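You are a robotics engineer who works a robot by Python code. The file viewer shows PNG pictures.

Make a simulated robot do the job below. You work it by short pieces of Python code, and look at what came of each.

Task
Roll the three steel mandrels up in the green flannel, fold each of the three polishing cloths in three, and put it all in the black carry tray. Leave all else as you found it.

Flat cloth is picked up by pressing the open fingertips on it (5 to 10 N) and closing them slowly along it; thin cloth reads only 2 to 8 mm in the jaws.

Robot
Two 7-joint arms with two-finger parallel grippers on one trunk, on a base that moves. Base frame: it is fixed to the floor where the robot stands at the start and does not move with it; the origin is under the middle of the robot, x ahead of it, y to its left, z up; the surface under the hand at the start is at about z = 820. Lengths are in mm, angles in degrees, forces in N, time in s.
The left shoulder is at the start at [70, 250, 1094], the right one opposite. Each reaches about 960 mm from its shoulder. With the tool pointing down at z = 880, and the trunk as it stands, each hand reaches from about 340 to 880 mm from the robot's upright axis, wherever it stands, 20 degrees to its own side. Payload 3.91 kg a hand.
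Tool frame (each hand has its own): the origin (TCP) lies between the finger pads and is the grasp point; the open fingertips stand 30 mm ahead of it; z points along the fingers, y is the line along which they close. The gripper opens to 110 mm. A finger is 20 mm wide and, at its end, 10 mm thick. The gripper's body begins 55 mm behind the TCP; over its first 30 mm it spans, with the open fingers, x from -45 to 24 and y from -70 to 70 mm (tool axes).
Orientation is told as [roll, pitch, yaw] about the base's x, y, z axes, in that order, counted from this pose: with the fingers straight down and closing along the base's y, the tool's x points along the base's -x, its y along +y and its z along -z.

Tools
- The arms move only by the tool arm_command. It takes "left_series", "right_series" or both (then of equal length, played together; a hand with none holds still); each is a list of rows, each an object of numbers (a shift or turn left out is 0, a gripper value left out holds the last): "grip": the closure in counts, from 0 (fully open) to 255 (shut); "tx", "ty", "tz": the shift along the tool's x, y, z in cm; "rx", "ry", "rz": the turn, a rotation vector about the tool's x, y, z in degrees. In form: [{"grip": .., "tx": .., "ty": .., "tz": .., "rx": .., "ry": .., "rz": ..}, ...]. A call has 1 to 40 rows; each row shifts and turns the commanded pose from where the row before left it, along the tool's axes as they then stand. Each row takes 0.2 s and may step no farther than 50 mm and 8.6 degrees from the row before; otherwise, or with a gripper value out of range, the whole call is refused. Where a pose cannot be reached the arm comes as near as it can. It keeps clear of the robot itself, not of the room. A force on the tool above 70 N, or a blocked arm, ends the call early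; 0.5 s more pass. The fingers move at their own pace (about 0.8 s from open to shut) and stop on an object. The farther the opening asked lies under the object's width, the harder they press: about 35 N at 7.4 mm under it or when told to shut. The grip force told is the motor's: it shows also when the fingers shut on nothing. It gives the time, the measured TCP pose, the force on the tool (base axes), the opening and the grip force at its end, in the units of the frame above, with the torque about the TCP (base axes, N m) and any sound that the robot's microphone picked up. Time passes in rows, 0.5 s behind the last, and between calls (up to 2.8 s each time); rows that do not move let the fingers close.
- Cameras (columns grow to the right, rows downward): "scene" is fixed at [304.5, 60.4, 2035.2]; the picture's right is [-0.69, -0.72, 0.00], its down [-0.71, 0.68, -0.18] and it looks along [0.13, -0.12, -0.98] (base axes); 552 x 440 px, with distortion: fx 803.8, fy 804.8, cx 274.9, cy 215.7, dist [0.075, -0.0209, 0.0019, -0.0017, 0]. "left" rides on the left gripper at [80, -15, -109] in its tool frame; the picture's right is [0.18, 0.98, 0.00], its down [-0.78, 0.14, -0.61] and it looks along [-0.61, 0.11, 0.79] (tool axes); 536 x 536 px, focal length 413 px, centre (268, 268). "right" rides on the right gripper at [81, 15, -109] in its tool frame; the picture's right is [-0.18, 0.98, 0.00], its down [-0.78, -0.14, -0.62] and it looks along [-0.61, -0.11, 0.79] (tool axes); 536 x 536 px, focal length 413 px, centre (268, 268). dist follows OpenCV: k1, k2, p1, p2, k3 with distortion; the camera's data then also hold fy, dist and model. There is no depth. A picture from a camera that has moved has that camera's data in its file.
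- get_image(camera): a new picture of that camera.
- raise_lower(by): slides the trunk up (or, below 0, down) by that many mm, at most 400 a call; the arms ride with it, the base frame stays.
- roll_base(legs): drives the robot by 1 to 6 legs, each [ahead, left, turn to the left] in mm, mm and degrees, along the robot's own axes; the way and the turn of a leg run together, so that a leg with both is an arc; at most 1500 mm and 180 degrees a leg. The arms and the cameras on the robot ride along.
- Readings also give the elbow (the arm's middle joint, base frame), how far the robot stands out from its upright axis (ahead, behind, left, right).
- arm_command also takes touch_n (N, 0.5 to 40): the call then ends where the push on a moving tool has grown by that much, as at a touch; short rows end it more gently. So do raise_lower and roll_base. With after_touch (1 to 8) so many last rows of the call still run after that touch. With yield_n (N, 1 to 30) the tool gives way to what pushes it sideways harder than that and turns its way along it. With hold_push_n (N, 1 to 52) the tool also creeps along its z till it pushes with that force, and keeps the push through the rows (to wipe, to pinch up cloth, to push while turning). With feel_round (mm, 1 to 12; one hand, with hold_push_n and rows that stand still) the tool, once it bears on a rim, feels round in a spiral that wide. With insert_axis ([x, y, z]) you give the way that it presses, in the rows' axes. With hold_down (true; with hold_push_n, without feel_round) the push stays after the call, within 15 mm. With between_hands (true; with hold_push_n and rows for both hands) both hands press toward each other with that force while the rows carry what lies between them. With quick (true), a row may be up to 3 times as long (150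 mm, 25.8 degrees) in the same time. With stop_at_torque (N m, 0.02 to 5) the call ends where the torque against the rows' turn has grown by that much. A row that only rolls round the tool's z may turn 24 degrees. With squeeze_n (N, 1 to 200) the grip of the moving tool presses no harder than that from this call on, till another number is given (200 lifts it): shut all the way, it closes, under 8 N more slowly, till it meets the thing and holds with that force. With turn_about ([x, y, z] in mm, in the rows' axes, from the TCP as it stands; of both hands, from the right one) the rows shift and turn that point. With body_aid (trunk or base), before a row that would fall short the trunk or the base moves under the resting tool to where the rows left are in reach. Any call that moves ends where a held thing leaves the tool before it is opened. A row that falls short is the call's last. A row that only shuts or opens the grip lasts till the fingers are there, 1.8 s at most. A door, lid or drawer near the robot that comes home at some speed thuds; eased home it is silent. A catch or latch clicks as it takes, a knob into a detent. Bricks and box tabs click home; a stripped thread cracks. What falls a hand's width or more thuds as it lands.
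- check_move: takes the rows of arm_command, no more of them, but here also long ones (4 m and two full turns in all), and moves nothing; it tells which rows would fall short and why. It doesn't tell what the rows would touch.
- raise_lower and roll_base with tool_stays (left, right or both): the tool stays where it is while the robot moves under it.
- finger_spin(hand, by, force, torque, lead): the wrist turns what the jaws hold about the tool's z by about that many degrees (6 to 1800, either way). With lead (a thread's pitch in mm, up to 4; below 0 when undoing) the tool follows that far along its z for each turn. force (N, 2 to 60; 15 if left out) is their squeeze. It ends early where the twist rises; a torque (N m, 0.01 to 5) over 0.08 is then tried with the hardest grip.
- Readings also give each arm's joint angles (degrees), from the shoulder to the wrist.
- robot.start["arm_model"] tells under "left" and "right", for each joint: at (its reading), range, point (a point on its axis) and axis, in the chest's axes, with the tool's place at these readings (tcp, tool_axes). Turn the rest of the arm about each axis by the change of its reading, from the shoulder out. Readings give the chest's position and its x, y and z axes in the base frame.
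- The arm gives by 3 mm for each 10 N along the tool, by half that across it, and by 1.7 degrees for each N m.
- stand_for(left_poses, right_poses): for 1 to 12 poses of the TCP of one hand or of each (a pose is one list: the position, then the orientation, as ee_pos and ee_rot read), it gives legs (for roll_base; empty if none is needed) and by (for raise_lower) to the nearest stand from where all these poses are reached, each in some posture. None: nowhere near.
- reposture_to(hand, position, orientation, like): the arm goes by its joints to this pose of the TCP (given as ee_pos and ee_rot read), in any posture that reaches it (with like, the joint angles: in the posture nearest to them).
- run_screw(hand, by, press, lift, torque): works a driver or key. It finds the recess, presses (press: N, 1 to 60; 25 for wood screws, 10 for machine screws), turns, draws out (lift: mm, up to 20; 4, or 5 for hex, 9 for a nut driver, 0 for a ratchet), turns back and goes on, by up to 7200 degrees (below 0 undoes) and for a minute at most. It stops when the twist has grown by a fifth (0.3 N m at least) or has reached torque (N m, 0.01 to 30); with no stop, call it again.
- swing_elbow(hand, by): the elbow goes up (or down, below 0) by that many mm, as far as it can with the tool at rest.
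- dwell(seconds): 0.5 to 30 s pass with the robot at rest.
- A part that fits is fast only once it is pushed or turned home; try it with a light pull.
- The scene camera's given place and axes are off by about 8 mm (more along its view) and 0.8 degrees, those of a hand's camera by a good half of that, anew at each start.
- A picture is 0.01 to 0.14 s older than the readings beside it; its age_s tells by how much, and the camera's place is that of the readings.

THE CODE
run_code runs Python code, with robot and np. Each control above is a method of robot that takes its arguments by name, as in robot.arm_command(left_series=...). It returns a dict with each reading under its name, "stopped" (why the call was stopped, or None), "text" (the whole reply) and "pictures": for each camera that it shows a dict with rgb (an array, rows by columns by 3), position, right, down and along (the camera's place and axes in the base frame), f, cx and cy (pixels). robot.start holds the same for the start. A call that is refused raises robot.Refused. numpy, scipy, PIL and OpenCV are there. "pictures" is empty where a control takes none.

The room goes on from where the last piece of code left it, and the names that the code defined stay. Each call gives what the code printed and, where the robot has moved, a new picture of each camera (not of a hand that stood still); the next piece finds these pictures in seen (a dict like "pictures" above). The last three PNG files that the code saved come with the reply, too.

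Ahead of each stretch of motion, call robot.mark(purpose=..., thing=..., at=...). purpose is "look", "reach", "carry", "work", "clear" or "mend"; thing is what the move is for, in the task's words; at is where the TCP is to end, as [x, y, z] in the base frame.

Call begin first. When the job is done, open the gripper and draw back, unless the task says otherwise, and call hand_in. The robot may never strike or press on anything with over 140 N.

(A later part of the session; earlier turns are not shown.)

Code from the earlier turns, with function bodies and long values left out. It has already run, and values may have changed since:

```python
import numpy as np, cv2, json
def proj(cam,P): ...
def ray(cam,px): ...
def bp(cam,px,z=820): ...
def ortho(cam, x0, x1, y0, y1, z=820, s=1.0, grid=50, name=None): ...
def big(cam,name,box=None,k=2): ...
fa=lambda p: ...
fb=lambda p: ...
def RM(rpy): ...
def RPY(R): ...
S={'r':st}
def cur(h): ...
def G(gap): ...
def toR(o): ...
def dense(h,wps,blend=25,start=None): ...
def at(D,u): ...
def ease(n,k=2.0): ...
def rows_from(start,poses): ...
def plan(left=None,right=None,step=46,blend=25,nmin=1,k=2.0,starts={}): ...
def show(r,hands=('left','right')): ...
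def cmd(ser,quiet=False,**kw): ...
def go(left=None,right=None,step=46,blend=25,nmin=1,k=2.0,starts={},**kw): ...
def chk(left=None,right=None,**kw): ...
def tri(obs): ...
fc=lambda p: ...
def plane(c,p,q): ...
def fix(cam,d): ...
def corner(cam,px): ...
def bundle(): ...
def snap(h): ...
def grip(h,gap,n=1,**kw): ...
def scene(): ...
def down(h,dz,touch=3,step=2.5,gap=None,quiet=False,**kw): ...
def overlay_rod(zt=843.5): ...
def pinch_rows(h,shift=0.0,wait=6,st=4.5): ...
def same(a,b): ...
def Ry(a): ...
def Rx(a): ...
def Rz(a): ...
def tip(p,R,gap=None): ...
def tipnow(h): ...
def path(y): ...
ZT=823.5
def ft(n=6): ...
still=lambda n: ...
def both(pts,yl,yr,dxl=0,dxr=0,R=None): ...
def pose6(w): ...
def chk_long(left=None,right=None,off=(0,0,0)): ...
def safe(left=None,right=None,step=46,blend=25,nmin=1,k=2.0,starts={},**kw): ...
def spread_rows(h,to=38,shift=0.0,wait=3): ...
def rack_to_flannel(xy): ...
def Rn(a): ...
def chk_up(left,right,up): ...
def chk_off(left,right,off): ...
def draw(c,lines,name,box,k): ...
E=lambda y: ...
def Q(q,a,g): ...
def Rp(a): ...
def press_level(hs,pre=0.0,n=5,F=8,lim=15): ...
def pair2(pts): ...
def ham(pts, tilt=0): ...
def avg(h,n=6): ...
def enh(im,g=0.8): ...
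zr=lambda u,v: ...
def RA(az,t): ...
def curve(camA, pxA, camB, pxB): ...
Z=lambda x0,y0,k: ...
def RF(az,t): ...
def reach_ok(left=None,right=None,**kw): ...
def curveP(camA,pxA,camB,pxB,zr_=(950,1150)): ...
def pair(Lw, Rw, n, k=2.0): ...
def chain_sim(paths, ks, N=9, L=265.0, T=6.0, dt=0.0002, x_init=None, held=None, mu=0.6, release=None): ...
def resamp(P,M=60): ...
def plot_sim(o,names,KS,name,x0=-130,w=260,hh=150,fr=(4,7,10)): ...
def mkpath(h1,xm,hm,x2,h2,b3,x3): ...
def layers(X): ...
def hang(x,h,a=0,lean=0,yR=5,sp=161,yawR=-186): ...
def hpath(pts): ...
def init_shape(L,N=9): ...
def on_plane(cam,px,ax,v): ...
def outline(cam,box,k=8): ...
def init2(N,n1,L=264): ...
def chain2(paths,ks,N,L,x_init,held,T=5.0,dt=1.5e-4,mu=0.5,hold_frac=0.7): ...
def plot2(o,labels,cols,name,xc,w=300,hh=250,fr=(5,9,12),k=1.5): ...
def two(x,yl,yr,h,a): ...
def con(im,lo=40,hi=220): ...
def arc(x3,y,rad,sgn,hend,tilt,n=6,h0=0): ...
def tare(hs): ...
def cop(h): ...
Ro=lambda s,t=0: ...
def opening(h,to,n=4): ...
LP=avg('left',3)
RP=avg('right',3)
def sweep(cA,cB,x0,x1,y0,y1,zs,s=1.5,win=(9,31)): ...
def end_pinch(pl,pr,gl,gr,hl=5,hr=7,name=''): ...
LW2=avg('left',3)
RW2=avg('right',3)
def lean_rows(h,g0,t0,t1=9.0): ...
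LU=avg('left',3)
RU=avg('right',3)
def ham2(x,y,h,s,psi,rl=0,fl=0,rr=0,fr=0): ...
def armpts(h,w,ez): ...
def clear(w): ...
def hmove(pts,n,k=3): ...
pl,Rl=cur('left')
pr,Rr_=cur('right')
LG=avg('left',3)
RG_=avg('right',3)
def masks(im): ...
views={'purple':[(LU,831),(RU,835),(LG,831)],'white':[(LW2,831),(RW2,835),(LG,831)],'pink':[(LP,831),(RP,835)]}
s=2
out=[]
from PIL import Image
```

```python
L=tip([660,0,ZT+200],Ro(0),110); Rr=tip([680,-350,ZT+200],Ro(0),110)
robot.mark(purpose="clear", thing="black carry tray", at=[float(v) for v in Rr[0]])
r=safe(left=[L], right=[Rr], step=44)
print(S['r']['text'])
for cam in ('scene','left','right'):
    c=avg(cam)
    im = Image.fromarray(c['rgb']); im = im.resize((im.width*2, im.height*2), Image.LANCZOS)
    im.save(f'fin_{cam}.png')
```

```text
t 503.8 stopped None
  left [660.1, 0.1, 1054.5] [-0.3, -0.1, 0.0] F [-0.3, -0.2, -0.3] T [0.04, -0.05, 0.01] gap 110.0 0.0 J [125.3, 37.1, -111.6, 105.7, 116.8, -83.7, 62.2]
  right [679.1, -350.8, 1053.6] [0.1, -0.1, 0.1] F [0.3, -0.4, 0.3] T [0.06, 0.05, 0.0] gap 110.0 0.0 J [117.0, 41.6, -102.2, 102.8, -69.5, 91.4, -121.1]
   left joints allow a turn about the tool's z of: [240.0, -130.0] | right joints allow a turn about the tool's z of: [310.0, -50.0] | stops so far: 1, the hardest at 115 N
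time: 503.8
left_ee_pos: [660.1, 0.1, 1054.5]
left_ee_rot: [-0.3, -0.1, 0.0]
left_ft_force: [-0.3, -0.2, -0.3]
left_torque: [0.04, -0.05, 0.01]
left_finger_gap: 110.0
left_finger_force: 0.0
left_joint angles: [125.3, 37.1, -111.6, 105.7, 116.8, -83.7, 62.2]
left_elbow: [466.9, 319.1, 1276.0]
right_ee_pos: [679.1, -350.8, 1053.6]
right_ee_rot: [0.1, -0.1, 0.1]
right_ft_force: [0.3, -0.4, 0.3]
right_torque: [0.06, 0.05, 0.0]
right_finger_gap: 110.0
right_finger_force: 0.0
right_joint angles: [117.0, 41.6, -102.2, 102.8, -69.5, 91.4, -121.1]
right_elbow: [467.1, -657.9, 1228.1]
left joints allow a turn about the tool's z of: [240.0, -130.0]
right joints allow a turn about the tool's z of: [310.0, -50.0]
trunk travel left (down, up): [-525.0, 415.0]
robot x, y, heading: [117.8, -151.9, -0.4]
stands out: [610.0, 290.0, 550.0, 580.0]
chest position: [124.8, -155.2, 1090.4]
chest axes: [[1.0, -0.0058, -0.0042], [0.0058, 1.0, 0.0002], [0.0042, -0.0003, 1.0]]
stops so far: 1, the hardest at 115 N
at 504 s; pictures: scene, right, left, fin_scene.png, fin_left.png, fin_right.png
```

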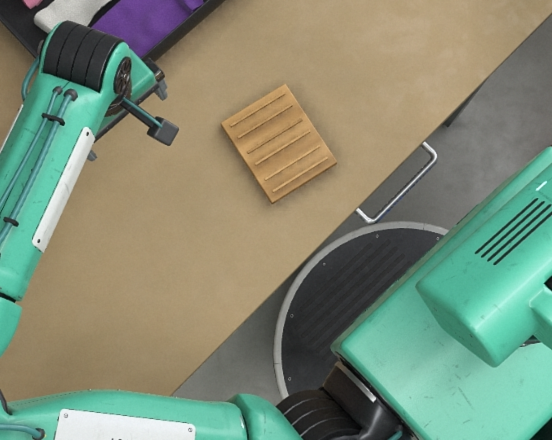

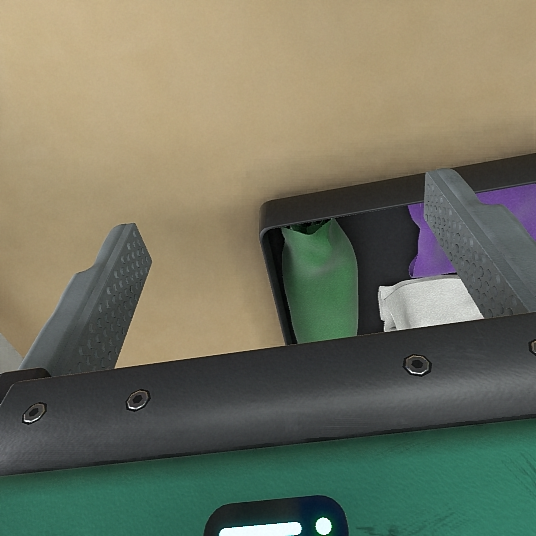

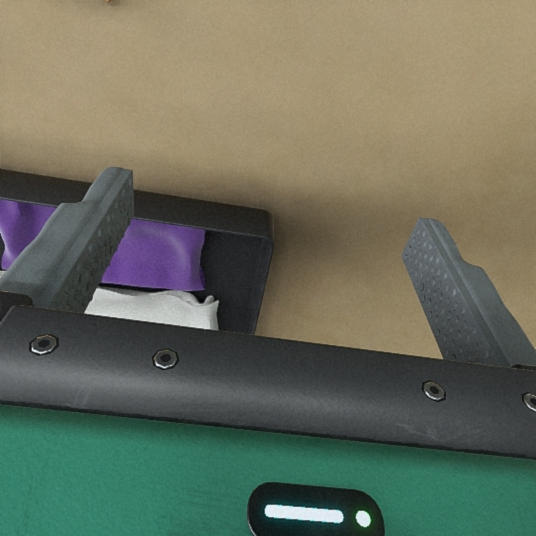

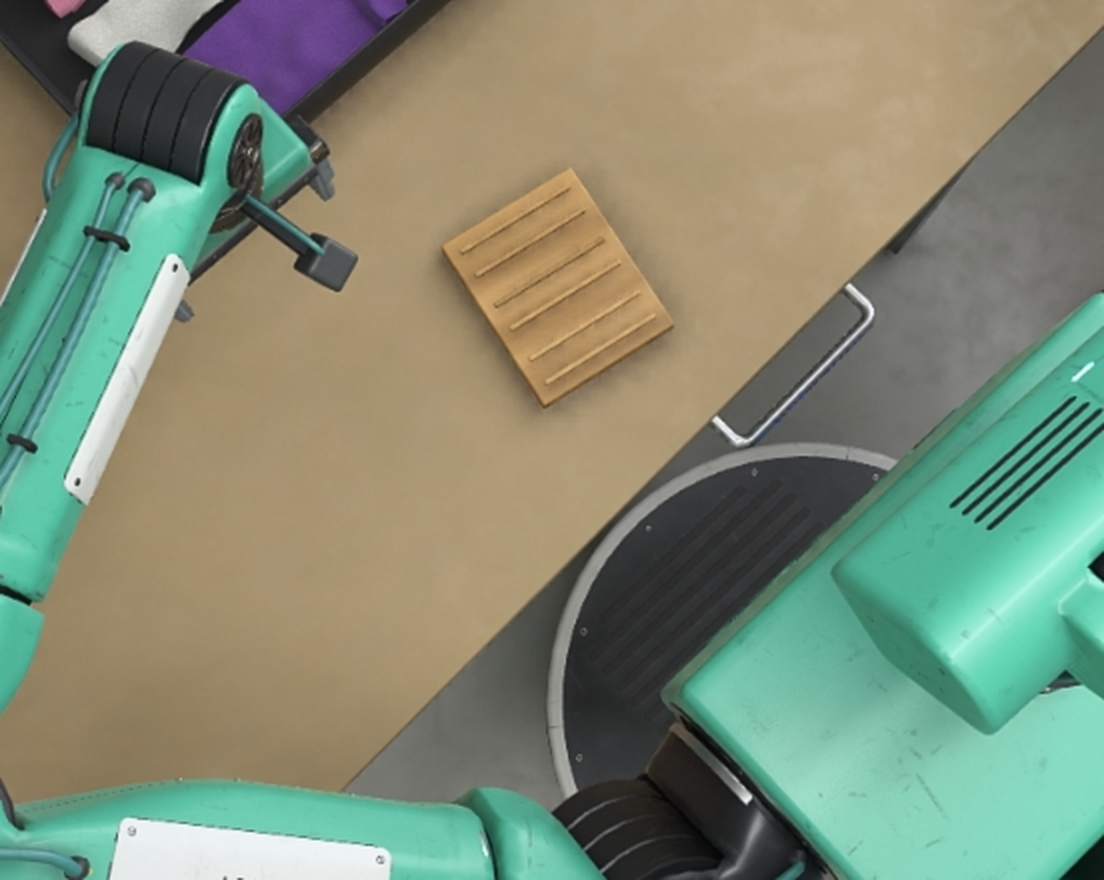

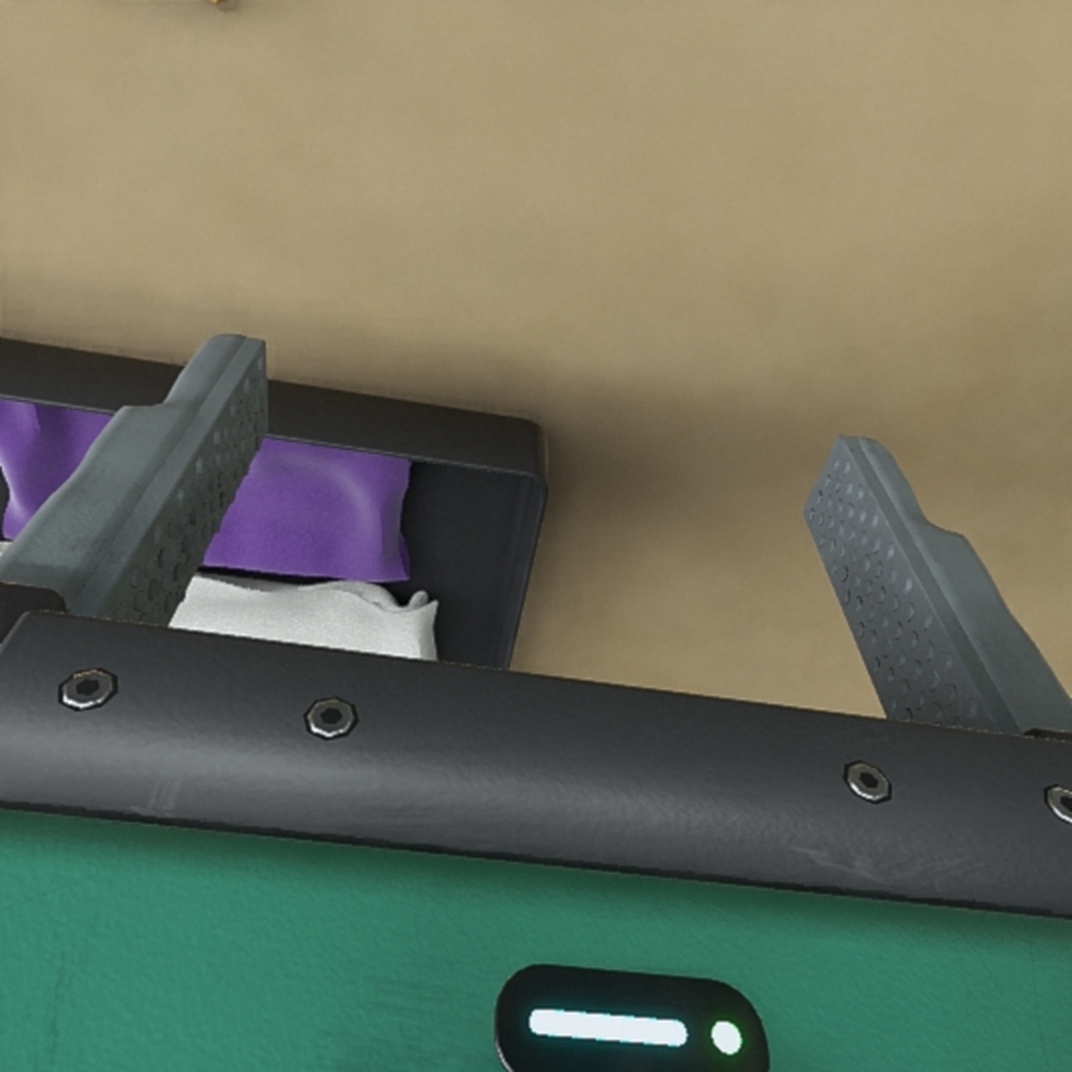

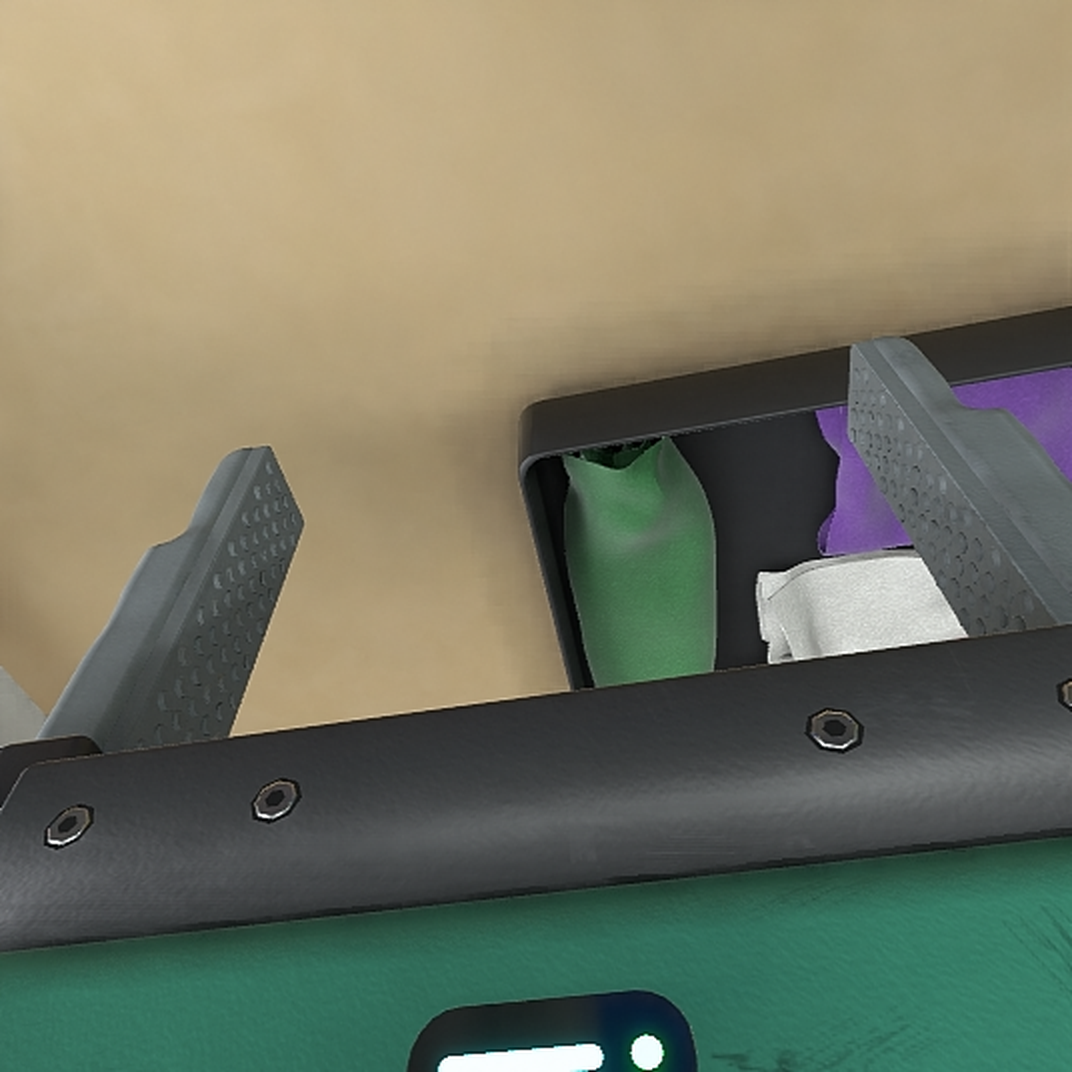

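```python
c=avg('right',10)
a=c['rgb'][190:350,250:410].astype(float)
a=(255*(a/255)**0.6).astype(np.uint8)
Image.fromarray(a).resize((960,960),Image.LANCZOS).save('fin_end.png')
```

```text
at 504 s; pictures: fin_end.png
```

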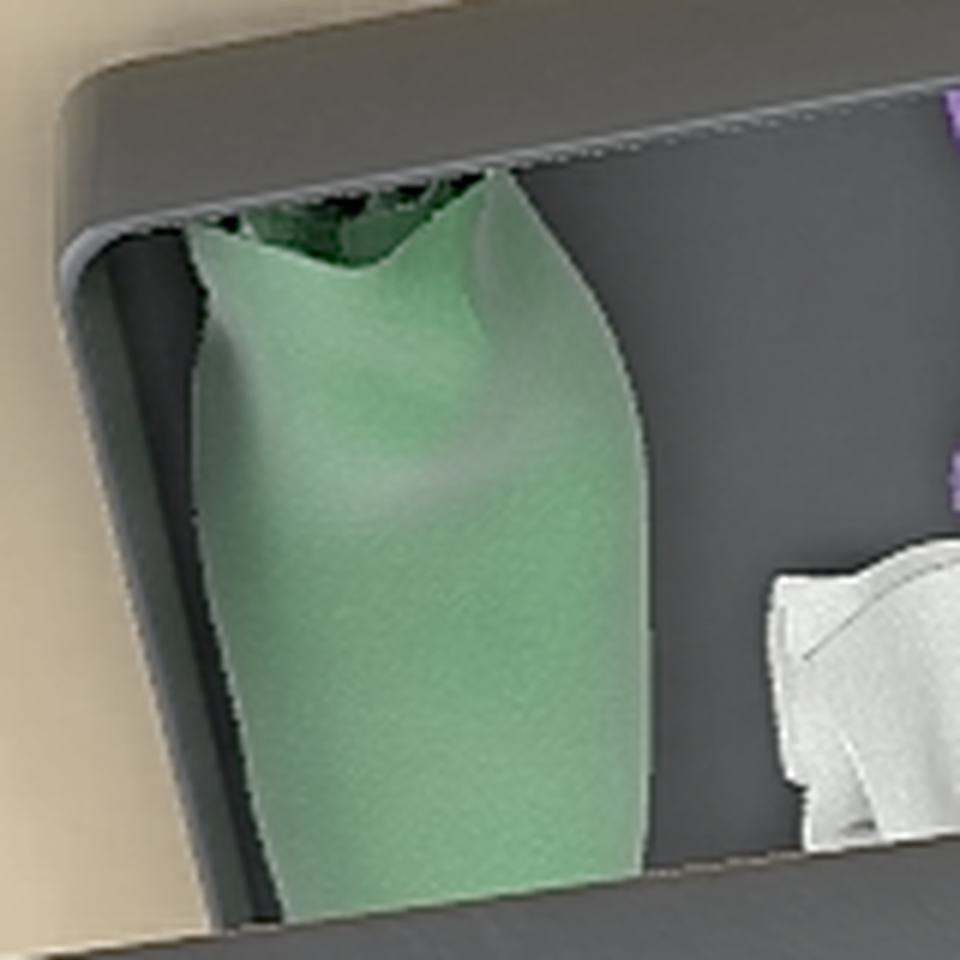

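Request:
hand_in()

```text
Handed in.
```

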